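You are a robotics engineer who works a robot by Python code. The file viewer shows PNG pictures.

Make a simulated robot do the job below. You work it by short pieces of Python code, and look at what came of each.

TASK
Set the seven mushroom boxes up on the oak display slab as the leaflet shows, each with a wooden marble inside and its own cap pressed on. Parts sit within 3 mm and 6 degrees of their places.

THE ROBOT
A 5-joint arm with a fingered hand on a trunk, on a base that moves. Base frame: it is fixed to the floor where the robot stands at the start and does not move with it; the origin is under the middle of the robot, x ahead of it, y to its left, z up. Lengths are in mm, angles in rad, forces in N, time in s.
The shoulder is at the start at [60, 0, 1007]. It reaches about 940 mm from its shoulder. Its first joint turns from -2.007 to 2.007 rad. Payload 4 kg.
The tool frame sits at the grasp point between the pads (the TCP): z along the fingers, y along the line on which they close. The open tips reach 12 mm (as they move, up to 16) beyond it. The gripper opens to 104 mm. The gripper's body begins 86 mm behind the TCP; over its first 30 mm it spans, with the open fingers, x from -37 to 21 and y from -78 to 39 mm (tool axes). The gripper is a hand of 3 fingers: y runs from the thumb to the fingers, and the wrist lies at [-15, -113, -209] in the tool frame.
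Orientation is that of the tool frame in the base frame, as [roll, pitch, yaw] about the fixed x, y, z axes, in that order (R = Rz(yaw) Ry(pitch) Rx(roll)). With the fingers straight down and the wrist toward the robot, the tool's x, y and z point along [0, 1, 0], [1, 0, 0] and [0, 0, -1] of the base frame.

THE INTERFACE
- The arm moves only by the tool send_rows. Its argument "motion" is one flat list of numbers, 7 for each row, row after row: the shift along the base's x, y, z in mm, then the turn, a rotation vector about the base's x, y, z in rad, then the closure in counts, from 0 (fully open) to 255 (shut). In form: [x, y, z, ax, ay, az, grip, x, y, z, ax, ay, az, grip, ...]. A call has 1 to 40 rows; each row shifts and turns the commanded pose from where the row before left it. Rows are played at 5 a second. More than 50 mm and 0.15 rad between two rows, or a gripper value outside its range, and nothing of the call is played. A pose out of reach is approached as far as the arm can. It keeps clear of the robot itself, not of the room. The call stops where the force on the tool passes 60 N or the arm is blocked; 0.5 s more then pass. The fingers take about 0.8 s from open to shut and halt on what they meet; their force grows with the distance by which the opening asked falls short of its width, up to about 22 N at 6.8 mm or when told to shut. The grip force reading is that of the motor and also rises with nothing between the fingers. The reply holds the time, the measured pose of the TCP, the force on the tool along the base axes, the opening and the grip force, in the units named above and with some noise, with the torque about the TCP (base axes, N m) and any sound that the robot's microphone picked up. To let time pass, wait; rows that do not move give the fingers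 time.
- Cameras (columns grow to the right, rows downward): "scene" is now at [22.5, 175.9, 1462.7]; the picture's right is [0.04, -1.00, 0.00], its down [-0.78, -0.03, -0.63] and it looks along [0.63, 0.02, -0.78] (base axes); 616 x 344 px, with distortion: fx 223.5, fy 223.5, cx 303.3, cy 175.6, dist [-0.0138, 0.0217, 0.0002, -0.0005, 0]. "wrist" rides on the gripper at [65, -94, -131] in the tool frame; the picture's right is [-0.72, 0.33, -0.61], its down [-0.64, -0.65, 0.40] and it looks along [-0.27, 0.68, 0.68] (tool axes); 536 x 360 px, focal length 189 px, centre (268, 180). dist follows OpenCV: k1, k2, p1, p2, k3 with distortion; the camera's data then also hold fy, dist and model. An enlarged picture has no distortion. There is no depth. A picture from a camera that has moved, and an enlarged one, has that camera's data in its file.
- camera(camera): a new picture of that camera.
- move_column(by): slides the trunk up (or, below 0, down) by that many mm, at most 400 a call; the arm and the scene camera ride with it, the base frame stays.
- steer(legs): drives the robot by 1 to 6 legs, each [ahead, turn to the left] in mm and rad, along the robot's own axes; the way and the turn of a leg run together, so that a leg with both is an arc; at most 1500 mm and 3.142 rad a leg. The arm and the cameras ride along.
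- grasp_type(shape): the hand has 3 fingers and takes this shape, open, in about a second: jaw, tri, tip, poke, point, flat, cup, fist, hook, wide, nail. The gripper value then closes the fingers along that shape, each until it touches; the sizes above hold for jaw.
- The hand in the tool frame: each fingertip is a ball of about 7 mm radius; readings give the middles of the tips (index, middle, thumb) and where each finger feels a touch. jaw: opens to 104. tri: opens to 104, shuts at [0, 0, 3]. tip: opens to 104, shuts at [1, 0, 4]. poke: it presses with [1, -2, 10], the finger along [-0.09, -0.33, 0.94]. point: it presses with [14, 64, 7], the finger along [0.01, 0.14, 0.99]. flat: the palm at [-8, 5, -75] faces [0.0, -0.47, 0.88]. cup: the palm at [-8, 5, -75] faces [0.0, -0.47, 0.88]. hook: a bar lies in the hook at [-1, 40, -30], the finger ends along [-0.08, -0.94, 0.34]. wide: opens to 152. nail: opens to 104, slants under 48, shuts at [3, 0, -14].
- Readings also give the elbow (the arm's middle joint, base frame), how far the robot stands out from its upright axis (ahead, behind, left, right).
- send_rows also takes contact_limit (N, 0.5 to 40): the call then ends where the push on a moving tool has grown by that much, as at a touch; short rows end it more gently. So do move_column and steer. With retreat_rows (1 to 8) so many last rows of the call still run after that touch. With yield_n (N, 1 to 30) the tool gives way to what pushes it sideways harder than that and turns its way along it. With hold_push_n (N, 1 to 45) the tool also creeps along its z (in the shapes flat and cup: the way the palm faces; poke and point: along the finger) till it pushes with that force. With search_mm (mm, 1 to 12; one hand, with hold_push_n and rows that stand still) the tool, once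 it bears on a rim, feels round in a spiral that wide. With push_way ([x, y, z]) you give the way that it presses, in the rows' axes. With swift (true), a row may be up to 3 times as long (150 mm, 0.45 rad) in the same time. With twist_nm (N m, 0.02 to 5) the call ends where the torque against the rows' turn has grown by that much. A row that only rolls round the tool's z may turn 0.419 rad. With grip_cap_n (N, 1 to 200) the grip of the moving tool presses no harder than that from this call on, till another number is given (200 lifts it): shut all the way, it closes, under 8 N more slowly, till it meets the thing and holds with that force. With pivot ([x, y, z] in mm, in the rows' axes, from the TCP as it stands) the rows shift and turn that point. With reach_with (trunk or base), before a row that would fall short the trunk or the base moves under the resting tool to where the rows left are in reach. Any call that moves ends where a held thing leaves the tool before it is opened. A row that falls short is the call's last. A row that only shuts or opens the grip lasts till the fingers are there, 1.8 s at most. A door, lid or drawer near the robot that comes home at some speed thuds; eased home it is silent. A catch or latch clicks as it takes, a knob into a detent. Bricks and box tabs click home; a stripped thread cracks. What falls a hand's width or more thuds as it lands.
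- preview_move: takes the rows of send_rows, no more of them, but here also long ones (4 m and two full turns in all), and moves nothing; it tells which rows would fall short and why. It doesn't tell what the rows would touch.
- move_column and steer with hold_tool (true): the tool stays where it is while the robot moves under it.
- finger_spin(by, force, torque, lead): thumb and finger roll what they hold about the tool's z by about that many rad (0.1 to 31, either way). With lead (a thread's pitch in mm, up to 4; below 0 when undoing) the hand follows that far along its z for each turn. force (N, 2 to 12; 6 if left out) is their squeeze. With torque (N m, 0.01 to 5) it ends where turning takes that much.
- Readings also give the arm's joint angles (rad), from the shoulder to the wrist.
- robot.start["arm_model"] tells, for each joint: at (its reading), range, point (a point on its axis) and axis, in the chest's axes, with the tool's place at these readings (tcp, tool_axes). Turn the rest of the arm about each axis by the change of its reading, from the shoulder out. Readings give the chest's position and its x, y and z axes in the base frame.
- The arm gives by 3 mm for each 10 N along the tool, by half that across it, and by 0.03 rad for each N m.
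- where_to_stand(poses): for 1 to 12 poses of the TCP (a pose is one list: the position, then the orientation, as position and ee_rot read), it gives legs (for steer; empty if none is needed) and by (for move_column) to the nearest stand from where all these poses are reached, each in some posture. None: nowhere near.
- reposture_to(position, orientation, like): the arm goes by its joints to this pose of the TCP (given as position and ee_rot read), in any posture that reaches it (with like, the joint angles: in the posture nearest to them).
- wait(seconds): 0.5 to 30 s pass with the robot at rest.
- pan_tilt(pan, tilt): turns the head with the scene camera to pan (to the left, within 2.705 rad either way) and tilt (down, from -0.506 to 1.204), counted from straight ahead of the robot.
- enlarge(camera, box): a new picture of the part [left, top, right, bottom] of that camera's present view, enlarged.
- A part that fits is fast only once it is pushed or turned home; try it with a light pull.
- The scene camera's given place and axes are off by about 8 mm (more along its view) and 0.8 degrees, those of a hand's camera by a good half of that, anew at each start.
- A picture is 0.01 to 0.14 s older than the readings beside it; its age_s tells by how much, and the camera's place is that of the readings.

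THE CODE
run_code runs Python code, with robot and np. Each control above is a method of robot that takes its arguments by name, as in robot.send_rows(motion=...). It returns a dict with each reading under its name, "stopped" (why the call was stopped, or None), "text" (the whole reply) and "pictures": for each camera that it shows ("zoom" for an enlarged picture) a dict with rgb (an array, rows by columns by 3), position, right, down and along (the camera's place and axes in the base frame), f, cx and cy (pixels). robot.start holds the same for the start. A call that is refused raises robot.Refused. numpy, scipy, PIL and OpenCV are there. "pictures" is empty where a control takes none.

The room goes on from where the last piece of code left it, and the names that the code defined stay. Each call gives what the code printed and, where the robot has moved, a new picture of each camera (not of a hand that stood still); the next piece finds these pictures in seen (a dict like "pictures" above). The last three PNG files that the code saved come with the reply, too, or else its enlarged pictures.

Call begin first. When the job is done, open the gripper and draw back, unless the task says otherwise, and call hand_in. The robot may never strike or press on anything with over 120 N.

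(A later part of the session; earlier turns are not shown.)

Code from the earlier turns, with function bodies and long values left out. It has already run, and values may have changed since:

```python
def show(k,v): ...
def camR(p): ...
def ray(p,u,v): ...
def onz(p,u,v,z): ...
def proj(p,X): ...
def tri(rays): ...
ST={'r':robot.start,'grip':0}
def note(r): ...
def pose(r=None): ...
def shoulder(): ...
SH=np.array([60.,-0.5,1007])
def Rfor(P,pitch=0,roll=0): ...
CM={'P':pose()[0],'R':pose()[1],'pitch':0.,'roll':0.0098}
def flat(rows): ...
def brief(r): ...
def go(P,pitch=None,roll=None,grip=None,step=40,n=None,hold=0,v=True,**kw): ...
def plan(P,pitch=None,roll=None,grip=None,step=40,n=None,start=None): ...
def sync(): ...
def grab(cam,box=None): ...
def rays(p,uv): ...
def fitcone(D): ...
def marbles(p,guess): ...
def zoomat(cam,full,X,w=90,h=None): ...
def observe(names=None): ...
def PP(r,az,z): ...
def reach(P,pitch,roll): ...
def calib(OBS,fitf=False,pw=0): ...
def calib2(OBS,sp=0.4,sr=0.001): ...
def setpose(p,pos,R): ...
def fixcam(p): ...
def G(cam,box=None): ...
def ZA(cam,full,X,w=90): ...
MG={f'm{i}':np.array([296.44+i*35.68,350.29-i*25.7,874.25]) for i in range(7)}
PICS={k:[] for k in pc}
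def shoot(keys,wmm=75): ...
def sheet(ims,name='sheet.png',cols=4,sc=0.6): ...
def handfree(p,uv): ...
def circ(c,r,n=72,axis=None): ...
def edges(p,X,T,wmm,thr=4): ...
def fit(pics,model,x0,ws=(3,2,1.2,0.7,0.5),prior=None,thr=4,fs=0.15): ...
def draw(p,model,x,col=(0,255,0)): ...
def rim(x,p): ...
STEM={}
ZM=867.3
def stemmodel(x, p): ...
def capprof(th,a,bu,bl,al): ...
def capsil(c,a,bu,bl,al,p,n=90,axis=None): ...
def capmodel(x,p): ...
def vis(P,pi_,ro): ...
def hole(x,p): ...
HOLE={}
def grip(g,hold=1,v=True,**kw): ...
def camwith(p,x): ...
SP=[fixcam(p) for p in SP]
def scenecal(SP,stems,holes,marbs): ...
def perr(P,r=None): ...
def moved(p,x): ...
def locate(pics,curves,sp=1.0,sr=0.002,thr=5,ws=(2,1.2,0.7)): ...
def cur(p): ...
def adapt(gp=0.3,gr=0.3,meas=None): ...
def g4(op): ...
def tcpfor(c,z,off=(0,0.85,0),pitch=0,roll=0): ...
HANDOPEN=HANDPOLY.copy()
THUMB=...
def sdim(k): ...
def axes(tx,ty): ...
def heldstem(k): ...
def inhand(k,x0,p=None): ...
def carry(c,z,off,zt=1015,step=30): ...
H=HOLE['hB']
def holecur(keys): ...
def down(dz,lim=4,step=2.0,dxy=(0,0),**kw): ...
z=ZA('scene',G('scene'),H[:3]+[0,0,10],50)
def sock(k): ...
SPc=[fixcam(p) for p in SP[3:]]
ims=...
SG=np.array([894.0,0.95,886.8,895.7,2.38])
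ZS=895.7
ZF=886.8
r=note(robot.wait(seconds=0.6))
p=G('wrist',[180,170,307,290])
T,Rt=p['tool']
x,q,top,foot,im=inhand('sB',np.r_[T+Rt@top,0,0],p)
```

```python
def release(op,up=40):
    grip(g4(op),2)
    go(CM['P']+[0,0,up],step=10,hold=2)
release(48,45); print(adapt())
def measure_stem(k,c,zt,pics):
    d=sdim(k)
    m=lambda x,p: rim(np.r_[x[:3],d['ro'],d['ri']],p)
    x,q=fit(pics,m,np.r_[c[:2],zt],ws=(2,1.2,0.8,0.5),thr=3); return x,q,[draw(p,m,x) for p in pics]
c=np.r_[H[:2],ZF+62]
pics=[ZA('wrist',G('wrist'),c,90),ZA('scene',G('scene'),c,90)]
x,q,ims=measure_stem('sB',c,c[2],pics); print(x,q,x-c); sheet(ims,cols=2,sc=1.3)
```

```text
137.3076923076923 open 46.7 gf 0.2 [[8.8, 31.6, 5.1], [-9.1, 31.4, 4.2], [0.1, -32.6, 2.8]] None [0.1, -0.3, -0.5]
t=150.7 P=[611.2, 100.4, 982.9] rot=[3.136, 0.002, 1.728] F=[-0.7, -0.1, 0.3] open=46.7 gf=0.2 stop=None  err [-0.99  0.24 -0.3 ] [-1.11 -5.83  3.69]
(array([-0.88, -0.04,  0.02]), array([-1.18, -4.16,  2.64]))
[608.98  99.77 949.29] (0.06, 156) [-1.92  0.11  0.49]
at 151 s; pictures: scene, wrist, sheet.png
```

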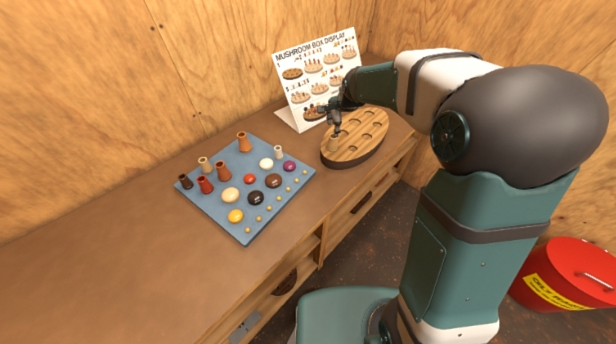

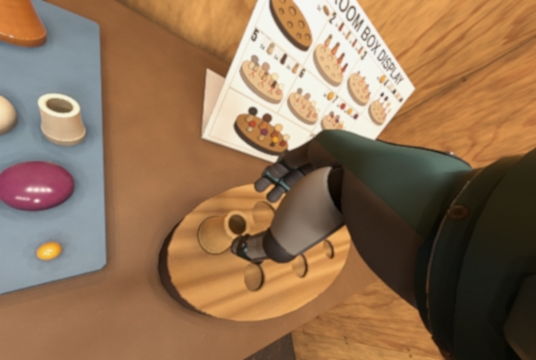

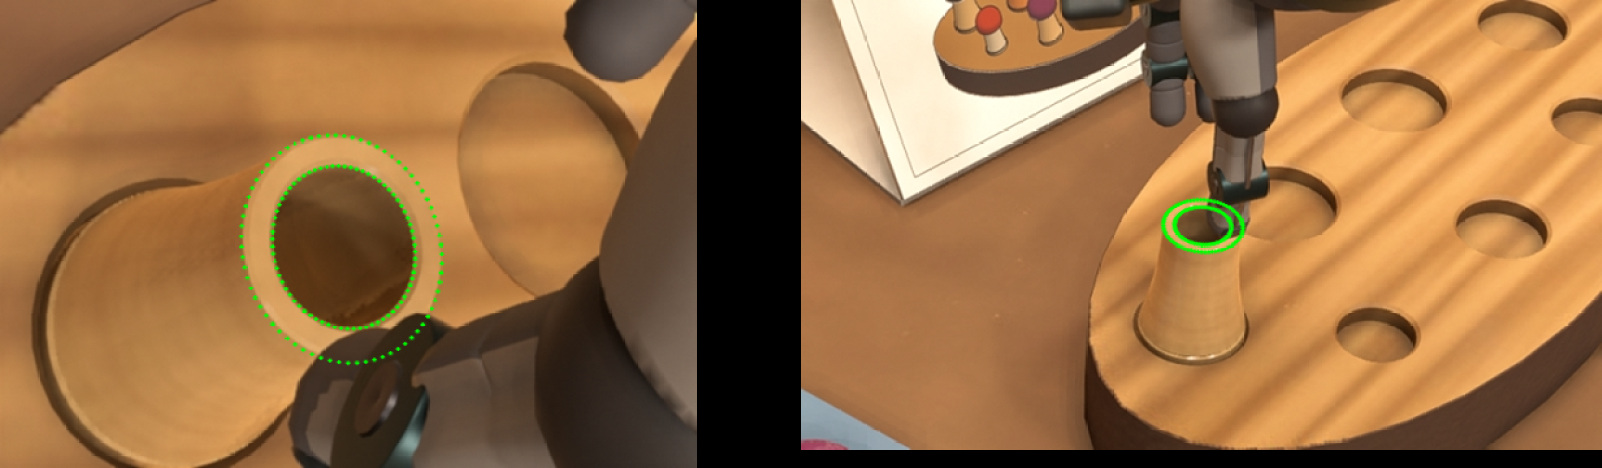

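```python
HELD={}
def lift(zt=1015):
    if CM['P'][2]<zt-1: go(np.r_[CM['P'][:2],zt],step=20,v=False)
def pickstem(k,zt=1015):
    S=STEM[k]; d=sdim(k); ztop=ZM+d['h']; off=(0,-0.5,0)
    lift(zt); go(tcpfor(S,zt,off),grip=g4(2*d['ro']+20),hold=1,v=False)
    go(tcpfor(S,ztop+30,off),step=20,hold=2,v=False); adapt()
    go(tcpfor(S,ztop+15,off),step=10,hold=2,v=False); adapt()
    r=go(tcpfor(S,ztop-11,off),step=8,hold=2,contact_limit=4)
    assert not r['stopped']
    p=G('wrist',[200,160,307,280]); x,q,top,foot,im0=inhand(k,np.r_[S[:2],ztop,0,0],p); print('before',q,top,foot)
    e=top[:2]-np.array(off[:2])
    if np.abs(e).max()>1.0 and q[1]>60:
        go(CM['P']+p['tool'][1][:,:2]@e*0.8,hold=2,n=1)
    r=grip(255,3,grip_cap_n=12)
    p=G('wrist',[200,160,307,280]); zrel=p['tool'][0][2]-ztop
    r=go(CM['P']+[0,0,20],step=8,hold=2)
    p=G('wrist',[200,160,307,280]); T,Rt=p['tool']
    x,q,top,foot,im=inhand(k,np.r_[T+Rt@[0,-0.5,zrel],0,0],p); print('held',x[3:]*57.3,q,top,foot,zrel)
    HELD.update(k=k,top=top,foot=foot,zrel=zrel); return [im0,im]
def overhole(k,zt=1030):
    H=HOLE['h'+k[1]]; foot=HELD['foot']
    carry(H,ZS+foot[2]+20,foot,zt); adapt()
    p=G('wrist',[180,170,307,290]); T,Rt=p['tool']; top=HELD['top'].copy(); top[2]=HELD['zrel']
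    x,q,top,foot,im=inhand(k,np.r_[T+Rt@top,0,0],p); HELD.update(top=top,foot=foot)
    go(tcpfor(H,ZS+foot[2]+4,foot),step=8,hold=2)
    p=G('wrist',[180,170,307,290]); T,Rt=p['tool']; top[2]=HELD['zrel']
    x,q,top,foot,im=inhand(k,np.r_[T+Rt@top,0,0],p); HELD.update(top=top,foot=foot)
    # the socket's near rim in the same picture
    def near(x,p):
        X,T_,U=circ([x[0],x[1],SG[3]],sdim(k)['rb']+SG[4],n=160); v=p['position']-X; v[:,2]=0; v/=np.linalg.norm(v,axis=1)[:,None]
        X2,T2,U2=circ([x[0],x[1],SG[0]],sdim(k)['rb']+SG[1],n=160); c=np.sum(U*v,1)
        return [(X,T_,c>0.1),(X2,T2,c>0.1)]
    xh,qh=fit([p],near,H[:2],ws=(1,0.7,0.5),thr=2,prior=lambda x:(x-H[:2])*0.3)
    F=T+Rt@foot; print('tilt',x[3:]*57.3,q,'foot-hole',F-np.r_[H[:2],ZS],'seen hole',xh-H[:2],qh,'foot-seen',F[:2]-xh)
    return [draw(dict(p,rgb=im),near,xh,(0,0,255)),ZA('scene',G('scene'),np.r_[H[:2],910],60)['rgb']]
ims=pickstem('sO'); ims+=overhole('sO'); sheet(ims,cols=2,sc=1.2)
```

```text
t=158.4 P=[629.1, 421.3, 926.1] rot=[-3.14, -0.001, 2.186] F=[1.1, 0.1, -0.2] open=51.3 gf=0.1 stop=None  err [ 0.76  0.   -0.2 ] [-0.1   1.88 -2.02]
before (0.05, 90) [  0.24   0.16 -10.84] [ 0.04  0.25 59.16]
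255 open 23.4 gf 9.0 [[9.1, 17.7, 4.6], [-8.2, 17.6, 4.1], [-1.0, -25.3, 3.0]] None [-0.5, -0.3, 1.3]
t=161.4 P=[625.1, 422.8, 946.6] rot=[-3.14, -0.001, 2.188] F=[-0.2, -0.6, -0.5] open=23.7 gf=8.9 stop=None  err [-3.24  1.5   0.3 ] [-0.11  1.88 -0.02]
held [-1.22 -0.91] (0.04, 83) [  0.03  -2.07 -10.03] [-1.91 -1.92 59.94] -10.021810683821059
t=167.8 P=[690.7, 60.5, 977.5] rot=[3.139, 0.001, 1.647] F=[1.0, 0.2, -0.8] open=22.9 gf=8.2 stop=None  err [1.03 0.12 1.86] [-0.8  -2.66  3.59]
t=168.9 P=[690.1, 56.7, 958.6] rot=[3.139, 0.002, 1.646] F=[0.7, -0.5, -0.8] open=22.8 gf=8.3 stop=None  err [ 0.58 -1.73 -1.1 ] [-1.81 -2.73  5.64]
tilt [ 0.47 -0.5 ] (0.04, 86) foot-hole [ 0.14 -2.03  3.47] seen hole [-0.29 -0.4 ] (0.04, 66) foot-seen [ 0.43 -1.63]
at 169 s; pictures: scene, wrist, sheet.png
```

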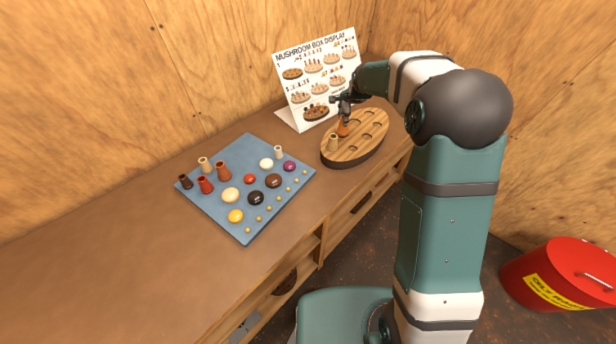

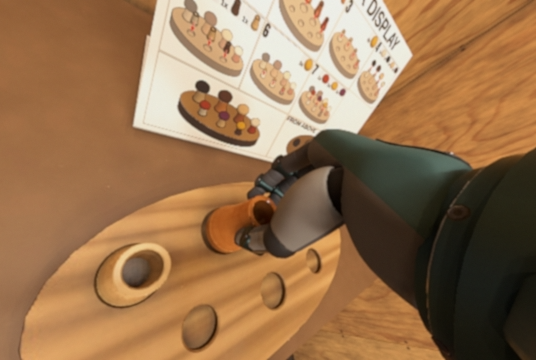

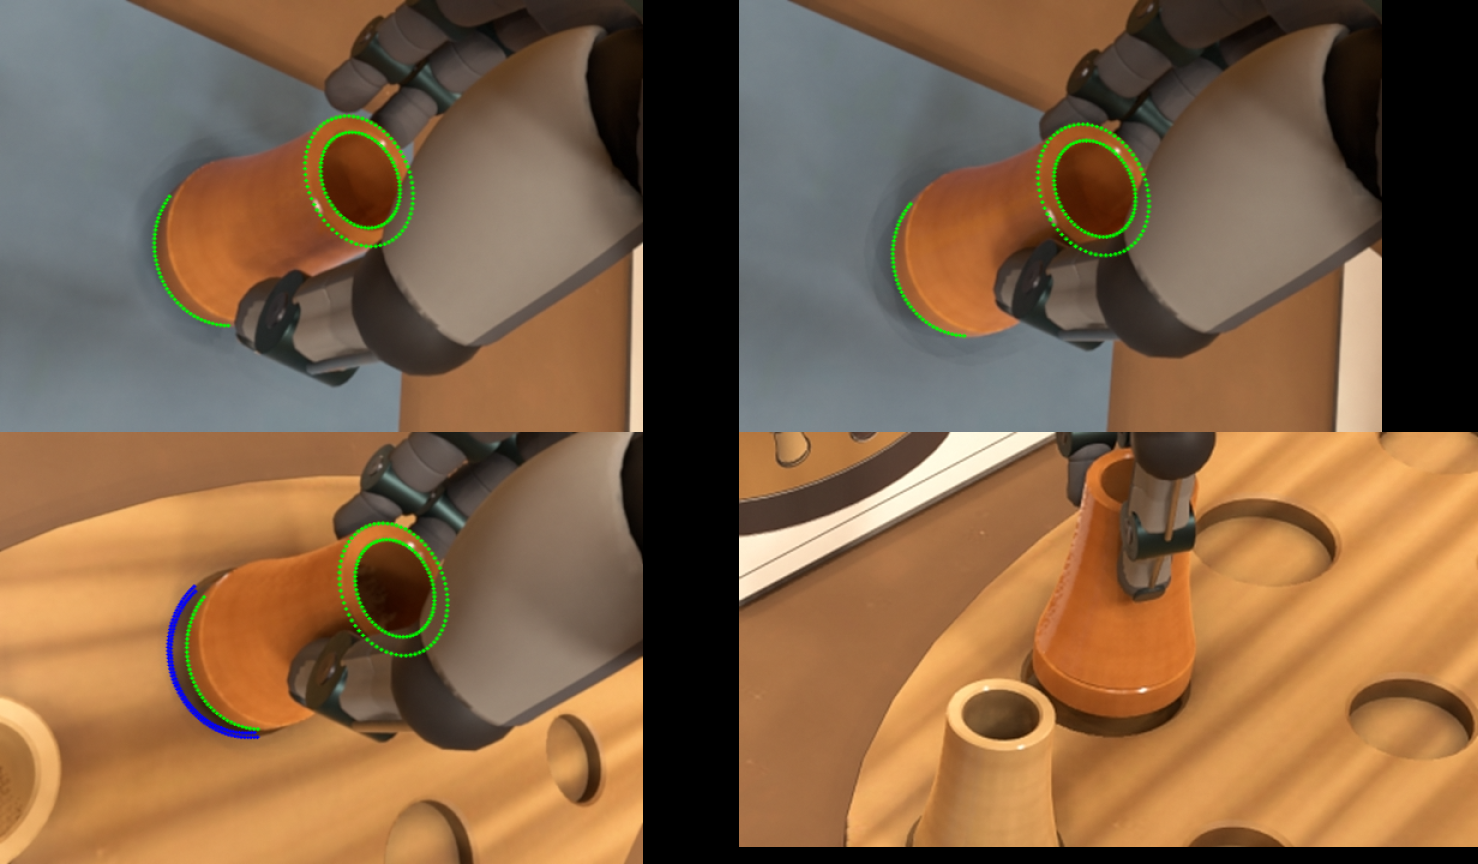

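```python
def footoff(k):
    H=HOLE['h'+k[1]]
    p=G('wrist',[180,170,307,290]); T,Rt=p['tool']; top=HELD['top'].copy(); top[2]=HELD['zrel']
    x,q,top,foot,im=inhand(k,np.r_[T+Rt@top,0,0],p); HELD.update(top=top,foot=foot)
    def near(x,p):
        X,T_,U=circ([x[0],x[1],SG[3]],sdim(k)['rb']+SG[4],n=160); v=p['position']-X; v[:,2]=0; v/=np.linalg.norm(v,axis=1)[:,None]
        X2,T2,U2=circ([x[0],x[1],SG[0]],sdim(k)['rb']+SG[1],n=160); c=np.sum(U*v,1)
        return [(X,T_,c>0.1),(X2,T2,c>0.1)]
    xh,qh=fit([p],near,H[:2],ws=(1,0.7,0.5),thr=2,prior=lambda x:(x-H[:2])*0.3)
    F=T+Rt@foot; e=F[:2]-(0.6*xh+0.4*H[:2]); print('foot off',e,'height',round(F[2]-ZS,1),'seen hole',xh-H[:2],q,qh); return e
def seat(k):
    H=HOLE['h'+k[1]]
    for i in range(3):
        e=footoff(k)
        if np.linalg.norm(e)<0.7 or np.linalg.norm(e)>4: break
        go(CM['P']-np.r_[e*0.8,0],n=1,hold=2,v=False)
    assert np.linalg.norm(e)<4
    zt=ZF+HELD['foot'][2]
    for i in range(3):
        r=down(CM['P'][2]-zt+5,step=1.5,lim=4,v=False)
        r=note(robot.wait(seconds=0.8)); F=np.array(r['wrist_force']); h=G('wrist')['tool'][0][2]-zt
        print('above floor',round(h,1),'F',F)
        if h<1.5: break
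        d=F[:2]/max(np.linalg.norm(F[:2]),1.0)*0.8; go(CM['P']+np.r_[d,0],n=1,hold=1,v=False)
    return h,[G('wrist',[180,170,307,290])['rgb'],ZA('scene',G('scene'),np.r_[H[:2],910],60)['rgb']]
h,ims=seat('sO'); sheet(ims,cols=2,sc=1.3)
```

```text
foot off [ 0.32 -1.8 ] height 3.5 seen hole [-0.29 -0.4 ] (0.05, 86) (0.04, 66)
foot off [-0.23 -0.6 ] height 2.2 seen hole [-0.13 -0.01] (0.05, 82) (0.05, 51)
above floor 3.4 F [-0.1  0.8  0.4]
above floor -1.3 F [1.2 0.8 1.7]
at 176 s; pictures: scene, wrist, sheet.png
```

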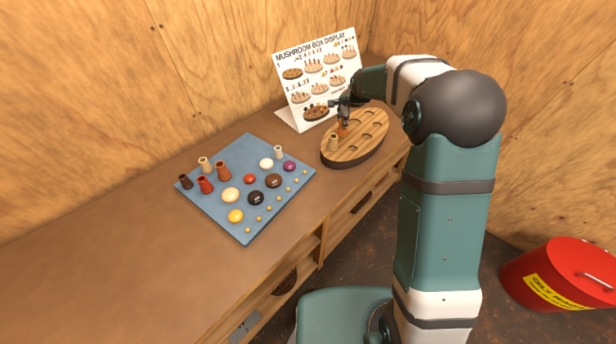

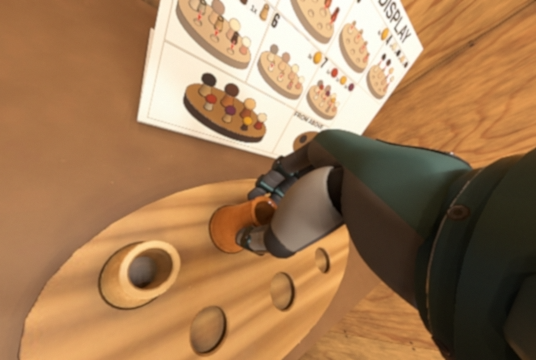

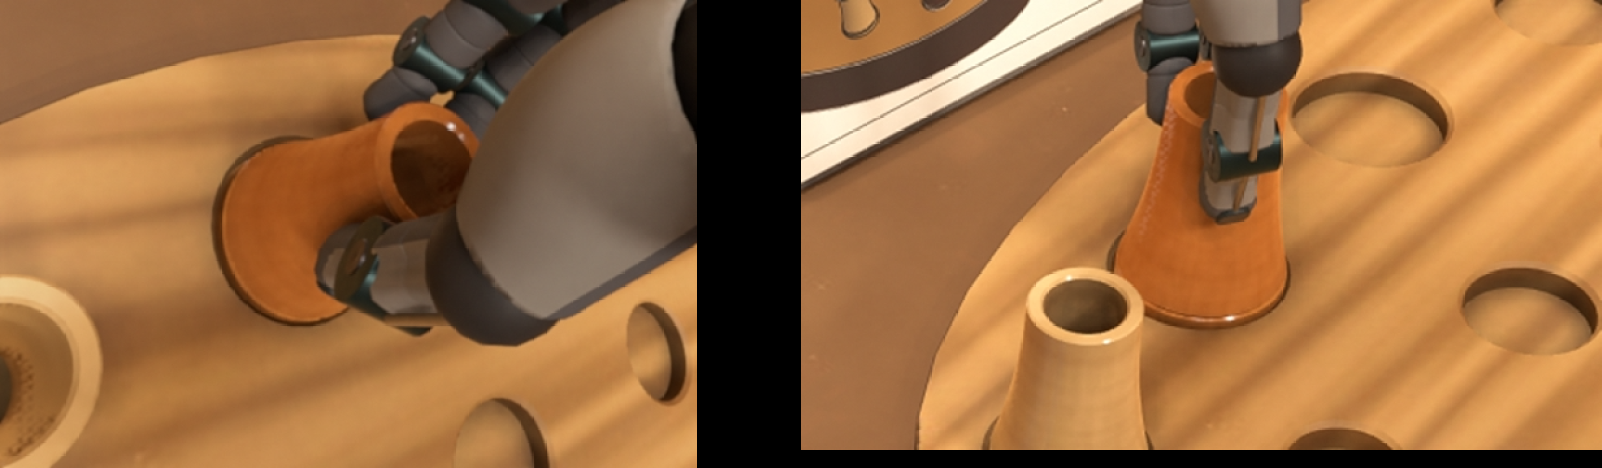

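```python
def polar(X): d=np.array(X[:2])-SH[:2]; return np.linalg.norm(d),np.arctan2(d[1],d[0])
def transit(P,grip=None,step=35):
    (r0,a0),(r1,a1)=polar(CM['P']),polar(P); rows=[]; c=dict(CM); W=[]
    if (a0-0.3)*(a1-0.3)<0:
        s=(0.3-a0)/(a1-a0); rm=r0+(r1-r0)*s
        if rm>610: W.append(PP(610,0.3,max(P[2],CM['P'][2])))
    for X in W+[P]:
        rw,c=plan(X,grip=grip,step=step,start=c); rows+=rw
    rows+=[[0]*6+[rows[-1][6]]]
    t=robot.preview_move(motion=flat(rows))['text']; assert t.startswith('every row'),t
    r=note(robot.send_rows(motion=flat(rows))); CM.update(c); ST['grip']=rows[-1][6]
    assert not r['stopped'],r['text']; return r
def carry(c,z,off,zt=1015,step=30):
    lift(zt); transit(tcpfor(c,zt,off),step=step)
    return go(tcpfor(c,z,off),step=15,hold=2,v=False)
def pickstem(k,zt=1015):
    S=STEM[k]; d=sdim(k); ztop=ZM+d['h']; off=(0,-0.8,0)
    lift(zt); transit(tcpfor(S,zt,off),grip=g4(2*d['ro']+20))
    go(tcpfor(S,ztop+40,off),step=20,hold=2,v=False); adapt()
    go(tcpfor(S,ztop+25,off),step=10,hold=2,v=False); adapt()
    r=go(tcpfor(S,ztop-11,off),step=8,hold=2,contact_limit=4)
    assert not r['stopped']
    p=G('wrist',[200,160,307,280]); x,q,top,foot,im0=inhand(k,np.r_[S[:2],ztop,0,0],p); print('before',q,top,foot)
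    e=top[:2]-np.array(off[:2])
    if np.abs(e).max()>1.0 and q[1]>60:
        go(CM['P']+p['tool'][1][:,:2]@e*0.8,hold=2,n=1)
    r=grip(255,3,grip_cap_n=12)
    p=G('wrist',[200,160,307,280]); zrel=p['tool'][0][2]-ztop
    r=go(CM['P']+[0,0,20],step=8,hold=2)
    p=G('wrist',[200,160,307,280]); T,Rt=p['tool']
    x,q,top,foot,im=inhand(k,np.r_[T+Rt@[0,-1,zrel],0,0],p); print('held',x[3:]*57.3,q,top,foot,zrel)
    HELD.update(k=k,top=top,foot=foot,zrel=zrel); return [im0,im]
release(50,45); adapt()
ims=pickstem('sC'); ims+=overhole('sC'); sheet(ims,cols=2,sc=1.2)
```

```text
132.40384615384613 open 49.9 gf 0.0 [[7.9, 32.8, 4.4], [-9.4, 32.0, 4.1], [-0.4, -33.3, 2.8]] None [0.6, 1.0, 0.1]
t=179.0 P=[690.5, 58.2, 989.2] rot=[-3.137, 0.001, 1.645] F=[0.3, -0.1, 0.0] open=49.9 gf=0.0 stop=None  err [ 1.31 -2.31 -1.4 ] [-1.33  4.51  1.32]
t=187.2 P=[491.8, 464.9, 921.8] rot=[-3.14, 0.004, 2.374] F=[-0.3, 0.1, -0.6] open=49.9 gf=0.1 stop=None  err [ 0.04 -0.01 -0.5 ] [-3.93 -1.76  3.99]
before (0.07, 92) [  0.53  -1.12 -11.92] [ 0.66 -0.7  54.08]
255 open 23.8 gf 11.8 [[9.1, 17.9, 4.3], [-8.4, 16.4, 3.6], [-0.3, -22.7, 2.1]] None [-0.7, 0.3, 0.3]
t=190.1 P=[493.0, 465.8, 942.3] rot=[-3.14, 0.004, 2.374] F=[0.1, -0.2, -0.6] open=24.0 gf=12.1 stop=None  err [1.24 0.89 0.  ] [-3.93 -1.76  3.99]
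held [-0.56  0.04] (0.04, 114) [  1.27  -0.77 -12.05] [ 1.11 -1.14 53.95] -12.121938197983582
t=199.0 P=[761.6, -1.9, 954.2] rot=[3.14, 0.003, 1.55] F=[-1.0, -0.1, -1.2] open=21.7 gf=11.7 stop=None  err [ 0.44 -0.38  0.61] [-3.03 -1.53  2.1 ]
tilt [0.91 0.6 ] (0.07, 93) foot-hole [ 0.36 -0.91  4.06] seen hole [0.31 0.29] (0.05, 58) foot-seen [ 0.05 -1.2 ]
at 199 s; pictures: scene, wrist, sheet.png
```

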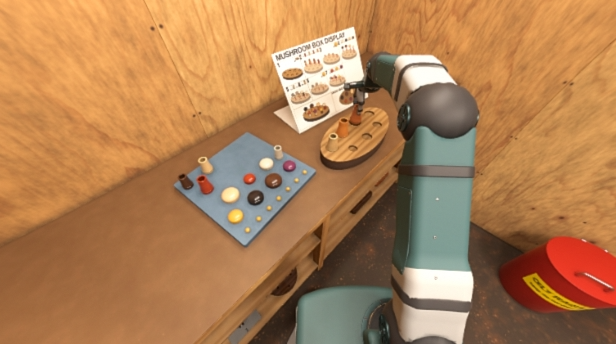

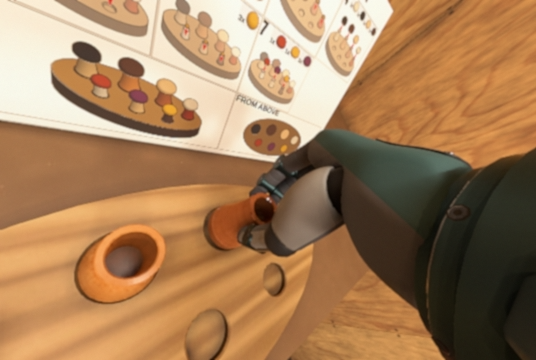

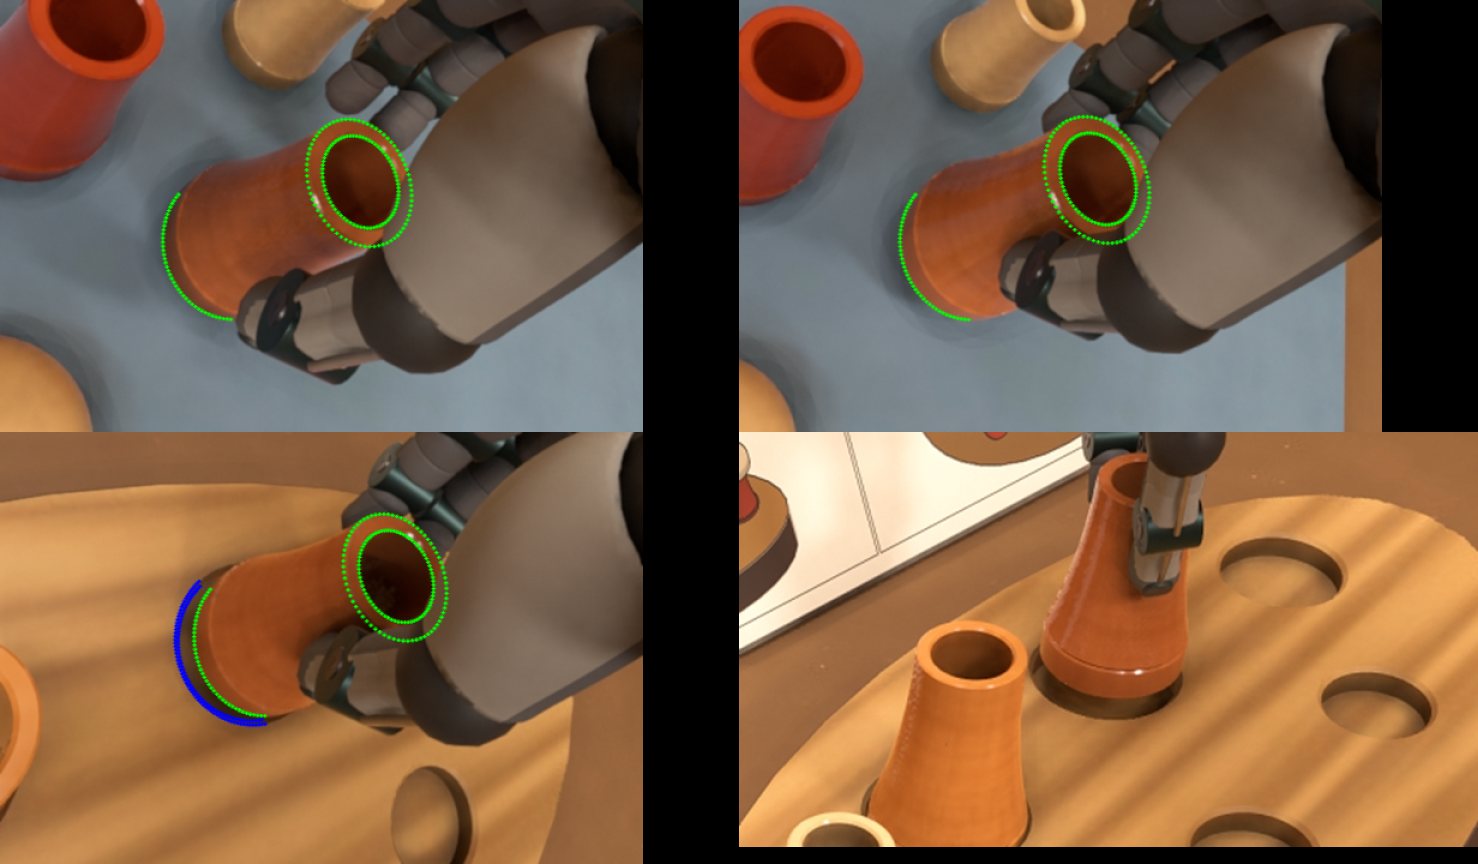

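```python
h,ims=seat('sC'); sheet(ims,cols=2,sc=1.3)
```

```text
foot off [ 0.15 -1.18] height 4.1 seen hole [0.31 0.28] (0.05, 95) (0.05, 60)
foot off [-0.93  0.07] height 2.7 seen hole [-0.73  1.07] (0.06, 101) (0.04, 64)
foot off [0.89 0.06] height 4.3 seen hole [-0.36 -0.57] (0.08, 104) (0.11, 53)
above floor -2.6 F [-0.2  0.2  1.6]
at 205 s; pictures: scene, wrist, sheet.png
```

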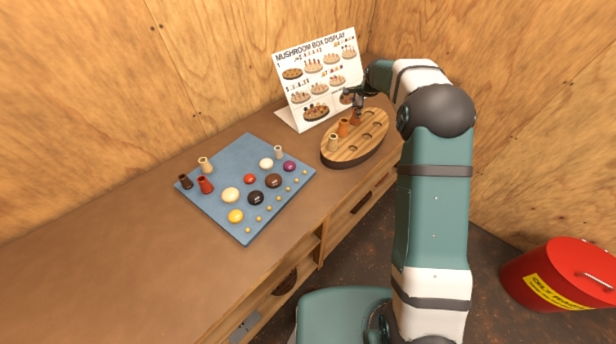

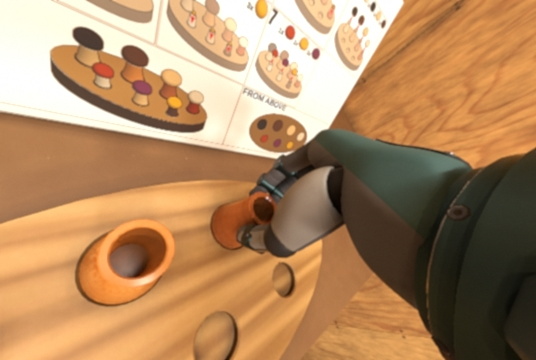

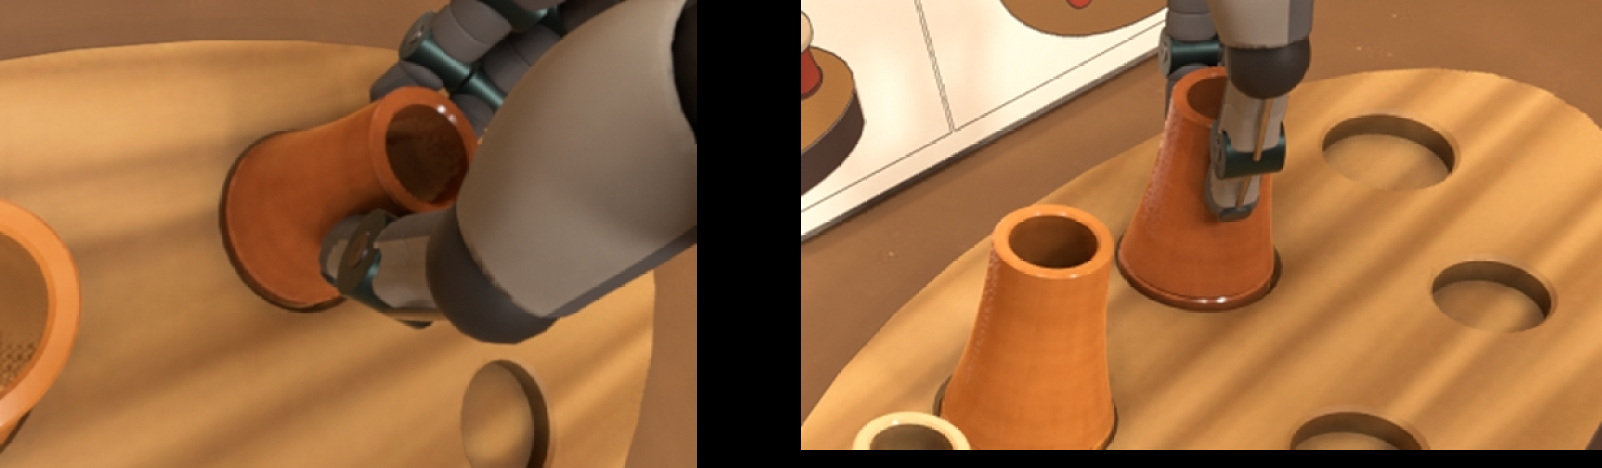

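```python
release(50,45); adapt()
ims=pickstem('sR'); ims+=overhole('sR',1022); sheet(ims,cols=2,sc=1.2)
```

```text
132.40384615384613 open 49.5 gf 0.0 [[8.6, 32.2, 3.7], [-7.7, 32.2, 3.9], [-0.1, -35.1, 3.6]] None [-1.0, 0.8, -0.5]
t=207.9 P=[760.7, -2.4, 982.7] rot=[3.14, 0.003, 1.55] F=[-0.3, -0.7, 0.1] open=49.5 gf=0.0 stop=None  err [-0.37 -1.72 -0.8 ] [-3.03 -1.53  0.9 ]
t=217.1 P=[439.0, 508.3, 912.9] rot=[-3.14, 0.004, 2.483] F=[-0.4, -0.4, 1.1] open=48.7 gf=0.1 stop=None  err [ 0.85 -0.94 -1.4 ] [-3.71 -2.18  3.35]
before (0.05, 95) [  1.37  -0.79 -12.42] [ 1.46 -0.29 45.58]
t=217.8 P=[437.0, 508.8, 914.7] rot=[-3.14, 0.004, 2.483] F=[0.1, -1.1, 0.5] open=48.7 gf=0.0 stop=None  err [-0.29 -1.12  0.4 ] [-3.71 -2.19  1.63]
255 open 22.6 gf 8.3 [[8.4, 16.4, 4.4], [-8.7, 18.5, 4.9], [-0.2, -21.3, 3.2]] None [-0.3, -0.5, 1.1]
t=220.6 P=[438.2, 509.1, 934.7] rot=[-3.138, 0.004, 2.483] F=[-0.3, -0.2, -0.2] open=23.0 gf=8.3 stop=None  err [ 0.91 -0.82  0.4 ] [-5.29 -0.96  1.63]
held [-0.03  0.66] (0.04, 98) [ -0.42   0.03 -11.21] [ 0.3  -0.25 46.79] -11.214899893128631
t=229.7 P=[817.5, -63.6, 945.4] rot=[-3.138, 0.0, 1.464] F=[0.2, -0.1, -0.9] open=20.2 gf=8.6 stop=None  err [-0.23  0.1  -1.11] [ 0.38  3.57 -3.82]
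tilt [-2.16  0.62] (0.06, 89) foot-hole [-0.29 -0.87  2.93] seen hole [-0.36  0.78] (0.03, 60) foot-seen [ 0.07 -1.66]
at 230 s; pictures: scene, wrist, sheet.png
```

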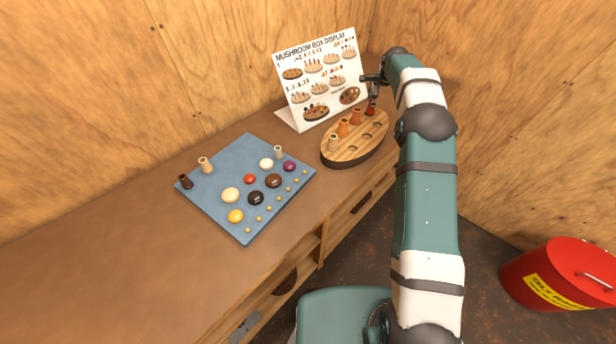

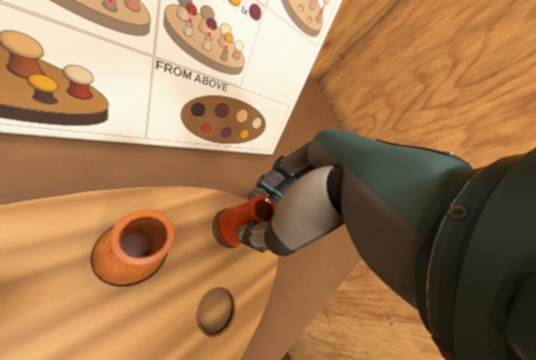

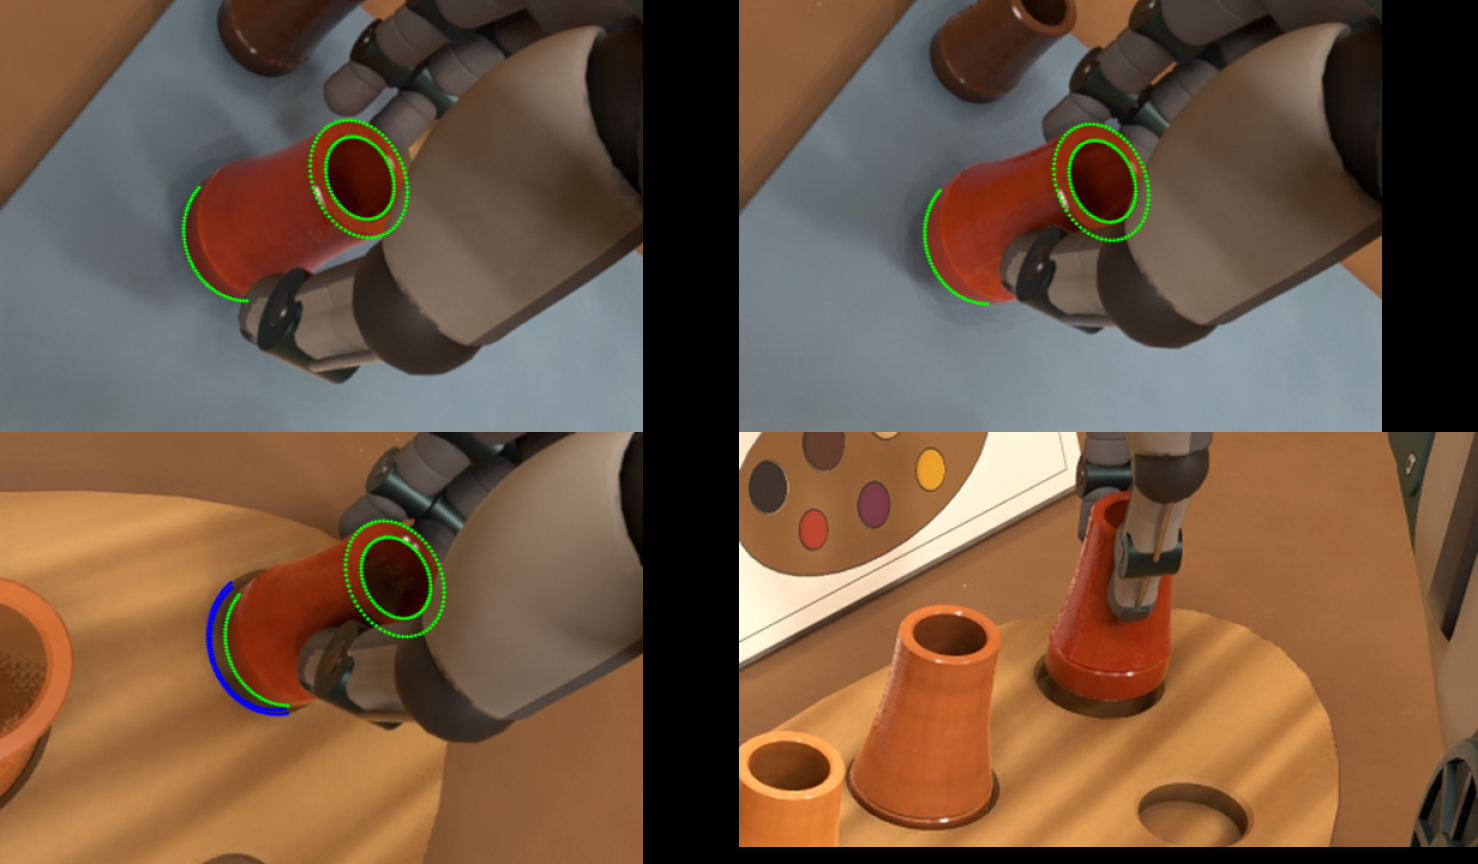

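```python
h,ims=seat('sR'); sheet(ims,cols=2,sc=1.3)
```

```text
foot off [-0.03 -1.26] height 2.9 seen hole [-0.37  0.77] (0.07, 92) (0.03, 63)
foot off [-0.06  3.43] height 2.9 seen hole [-0.26  1.05] (0.07, 65) (0.04, 62)
foot off [ 1.28 -1.64] height 2.7 seen hole [-0.28  0.42] (0.06, 94) (0.1, 59)
above floor -2.7 F [ 0.  -0.6  1. ]
at 236 s; pictures: scene, wrist, sheet.png
```

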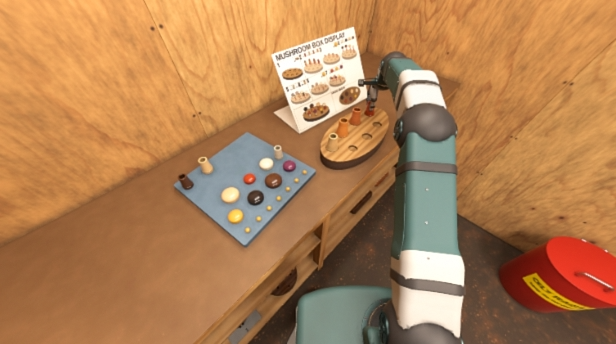

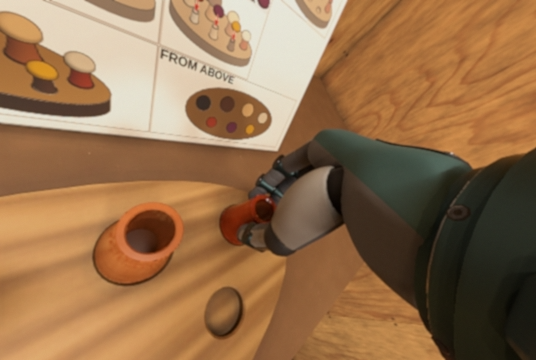

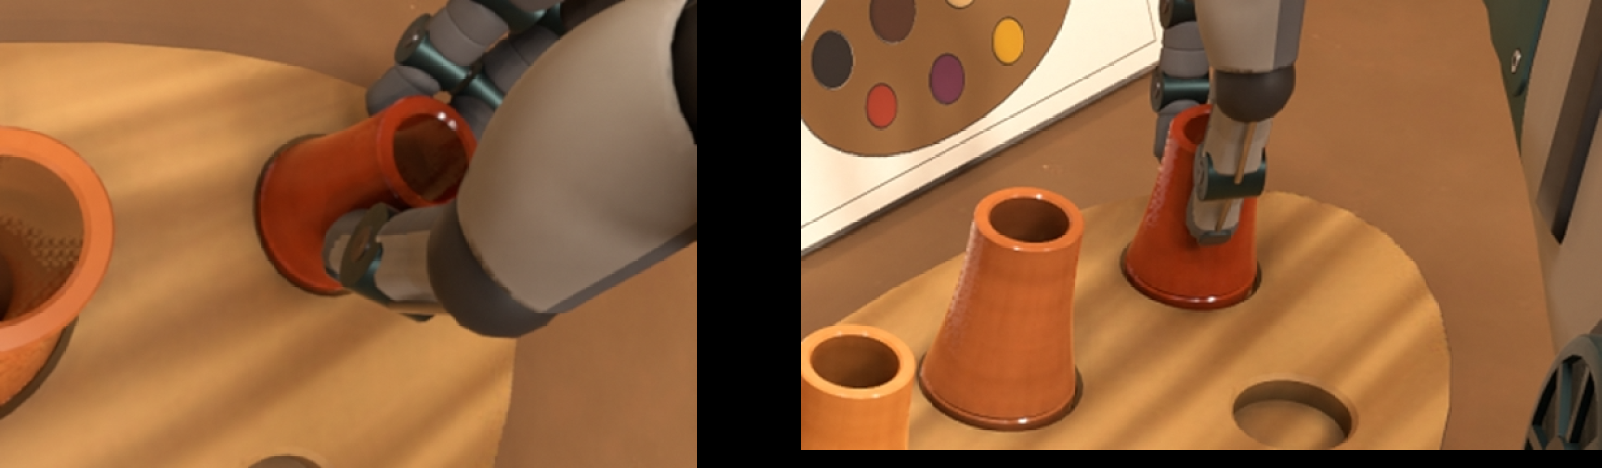

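```python
release(48,50); adapt(); lift(1010)
HANDPOLY=THUMB
TOP={}
def survey(keys,views):
    pics={k:[] for k in keys}
    for P in views:
        transit(P); note(robot.wait(seconds=0.5)); fw=G('wrist'); fs=G('scene')
        for k in keys:
            c=np.r_[HOLE['h'+k[1]][:2],ZF+sdim(k)['h']]; u,v=proj(fw,c)[0]
            if 30<u<400 and 30<v<330 and handfree(fw,np.array([[u,v]]))[0]: pics[k].append(ZA('wrist',fw,c,110))
    ims=[]
    for k in keys:
        c=np.r_[HOLE['h'+k[1]][:2],ZF+sdim(k)['h']]; pics[k].append(ZA('scene',fs,c,90))
        x,q,im=measure_stem(k,c,c[2],pics[k]); TOP[k]=x; print(k,x,q,'off socket',x-c); ims+=im+[np.zeros((360,536,3),np.uint8)]*(len(views)+1-len(im))
    sheet(ims,cols=len(views)+1,sc=0.7)
survey(['sB','sO','sC','sR'],[PP(740,-0.15,1010),PP(650,-0.05,1010),PP(560,-0.02,1010),PP(600,-0.25,1010)])
```

```text
137.3076923076923 open 47.8 gf 0.1 [[8.7, 30.7, 4.1], [-8.7, 30.6, 4.0], [-0.1, -32.4, 3.1]] None [0.3, 0.2, -0.2]
t=238.7 P=[818.3, -64.9, 980.1] rot=[-3.138, 0.0, 1.464] F=[-0.4, 0.2, 0.0] open=47.8 gf=0.1 stop=None  err [ 1.52 -0.78 -1.8 ] [ 0.38  3.57 -3.13]
sB [609.82  99.83 948.59] (0.09, 205) off socket [-1.08  0.16 -0.21]
sO [687.04  57.88 956.38] (0.12, 252) off socket [-0.85 -0.45 -0.42]
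sC [760.19   0.97 951.39] (0.11, 292) off socket [ 0.62  0.19 -1.41]
sR [816.19 -65.24 943.91] (0.11, 251) off socket [-0.38  0.21 -0.89]
at 247 s; pictures: scene, wrist
```

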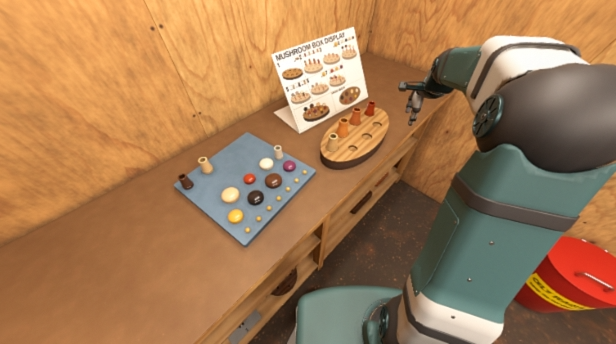

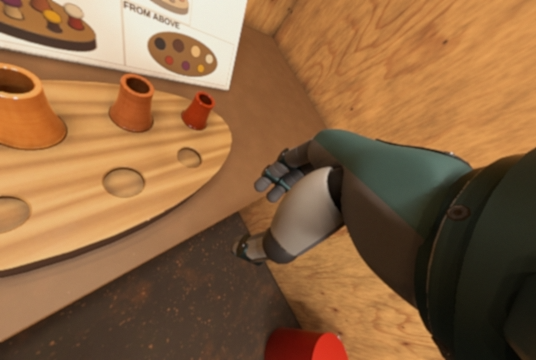

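```python
def marbmodel(x,p): return [capsil(x[:3],7,7,7,7,p,60)]
def marb_in_tool(X0,zfix,sz=1.0):
    p=G('wrist',[215,180,305,240]); 
    x,q=fit([p],marbmodel,X0,ws=(2.5,1.5,1,0.6),thr=5,prior=lambda x:(x[2]-zfix)*sz*3)
    T,Rt=p['tool']; return x,q,Rt.T@(x-T),draw(p,marbmodel,x)
MOFF=np.array([0,0.5,0])
def overmarble(k):
    M=MG[k]; lift(1005); transit(tcpfor(M,1005,MOFF),grip=g4(28))
    go(tcpfor(M,925,MOFF),step=25,hold=2,v=False); adapt()
    go(tcpfor(M,905,MOFF),step=10,hold=2,v=False); adapt()
    go(tcpfor(M,890,MOFF),step=8,hold=2,v=False)
    x,q,t,im=marb_in_tool(M,M[2]); print('marble in tool',t,q,x-M,ST['r']['fingertips'],ST['r']['opening']); return t,q,im
t,q,im=overmarble('m6'); sheet([im,ZA('scene',G('scene'),MG['m6'],60)['rgb']],name='b.png',cols=2,sc=1.3)
```

```text
marble in tool [-1.2   0.5  16.85] (0.05, 32) [ 0.51  0.06 -0.01] [[9.6, 20.9, 4.1], [-9.2, 21.3, 3.6], [0.1, -21.6, 3.1]] 27.8
at 253 s; pictures: scene, wrist, b.png
```

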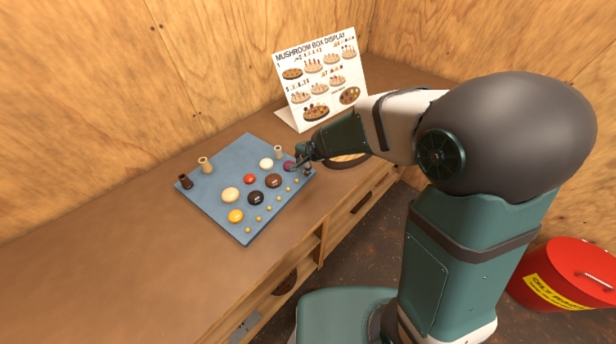

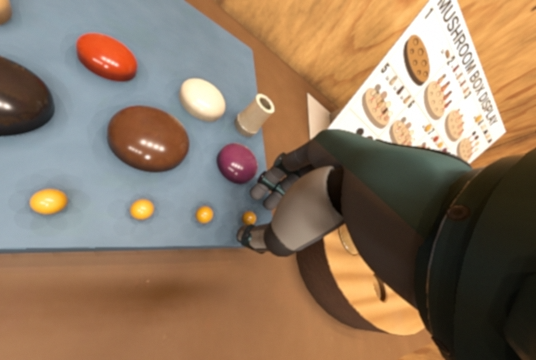

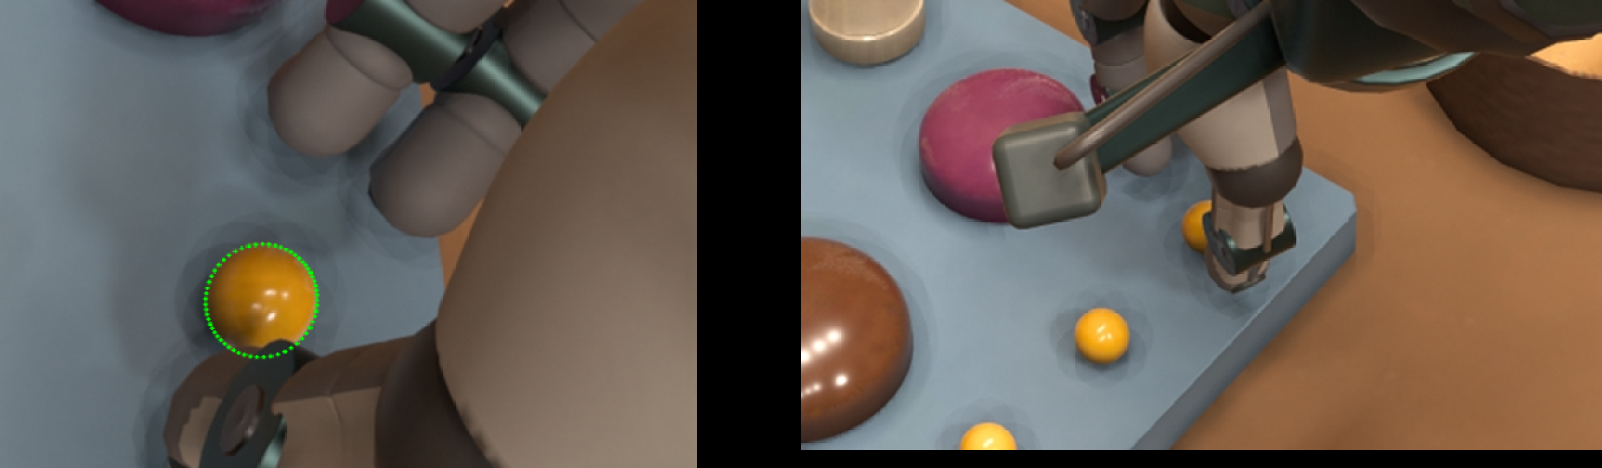

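```python
def shift_tool(dx,dy,dz=0,hold=1):
    R=CM['R']; return go(CM['P']+R[:,0]*dx+R[:,1]*dy+[0,0,dz],n=1,hold=hold,v=False)
shift_tool(-1.0,0)
r=down(18,lim=2.5,step=1.5); print(r['text'])
r=note(robot.wait(seconds=0.6)); print(r['position'],r['wrist_force'],r['fingertips'],G('wrist')['tool'][0])
x,q,t,im=marb_in_tool(MG['m6'],MG['m6'][2]); print(t,q)
sheet([im,ZA('scene',G('scene'),MG['m6'],60)['rgb']],name='b.png',cols=2,sc=1.3)
```

```text
t=255.4 P=[510.3, 195.6, 880.7] rot=[3.138, 0.003, 1.952] F=[0.8, 0.5, 0.8] open=28.0 gf=0.2 stop=stopped in row 9: the force on the tool changed by as much as was asked; the commanded pose now lies on the row's line, as far along as the tool got  err [-0.13  0.62  8.7 ] [-1.45 -4.45  2.37]
t: 255.4
position: [510.3, 195.6, 880.7]
ee_rot: [3.138, 0.003, 1.952]
wrist_force: [0.8, 0.5, 0.8]
wrist_torque: [0.0, 0.02, -0.02]
opening: 28.0
grip_force: 0.2
shape: tri
fingertips: [[9.6, 20.9, 4.1], [-9.2, 21.3, 3.6], [0.1, -21.6, 3.1]]
touch: [-, -, [2.9, -25.8, 12.3]]
joint angles: [-0.379, 0.225, 0.0, 2.189, 0.0, 0.08, -0.002]
elbow: [163.2, 41.9, 1328.9]
joints allow a turn about the tool's z of: [0.0, 0.0]
trunk travel left (down, up): [-520.0, 470.0]
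robot x, y, heading: [0.0, -0.8, -0.002]
stands out: [571.0, 286.0, 326.0, 326.0]
chest position: [-0.5, -0.1, 1007.1]
chest axes: [[1.0, 0.0, 0.0], [0.0, 1.0, -0.0001], [0.0, 0.0001, 1.0]]
head pan, tilt: [0.037, 0.892]
stopped in row 9: the force on the tool changed by as much as was asked; the commanded pose now lies on the row's line, as far along as the tool got
[510.3, 195.5, 880.7] [0.4, -0.1, 0.5] [[9.6, 20.9, 4.1], [-9.2, 21.3, 3.6], [0.1, -21.6, 3.1]] [510.18 194.95 880.29]
[0.84 0.93 6.05] (0.05, 35)
at 256 s; pictures: scene, wrist, b.png
```

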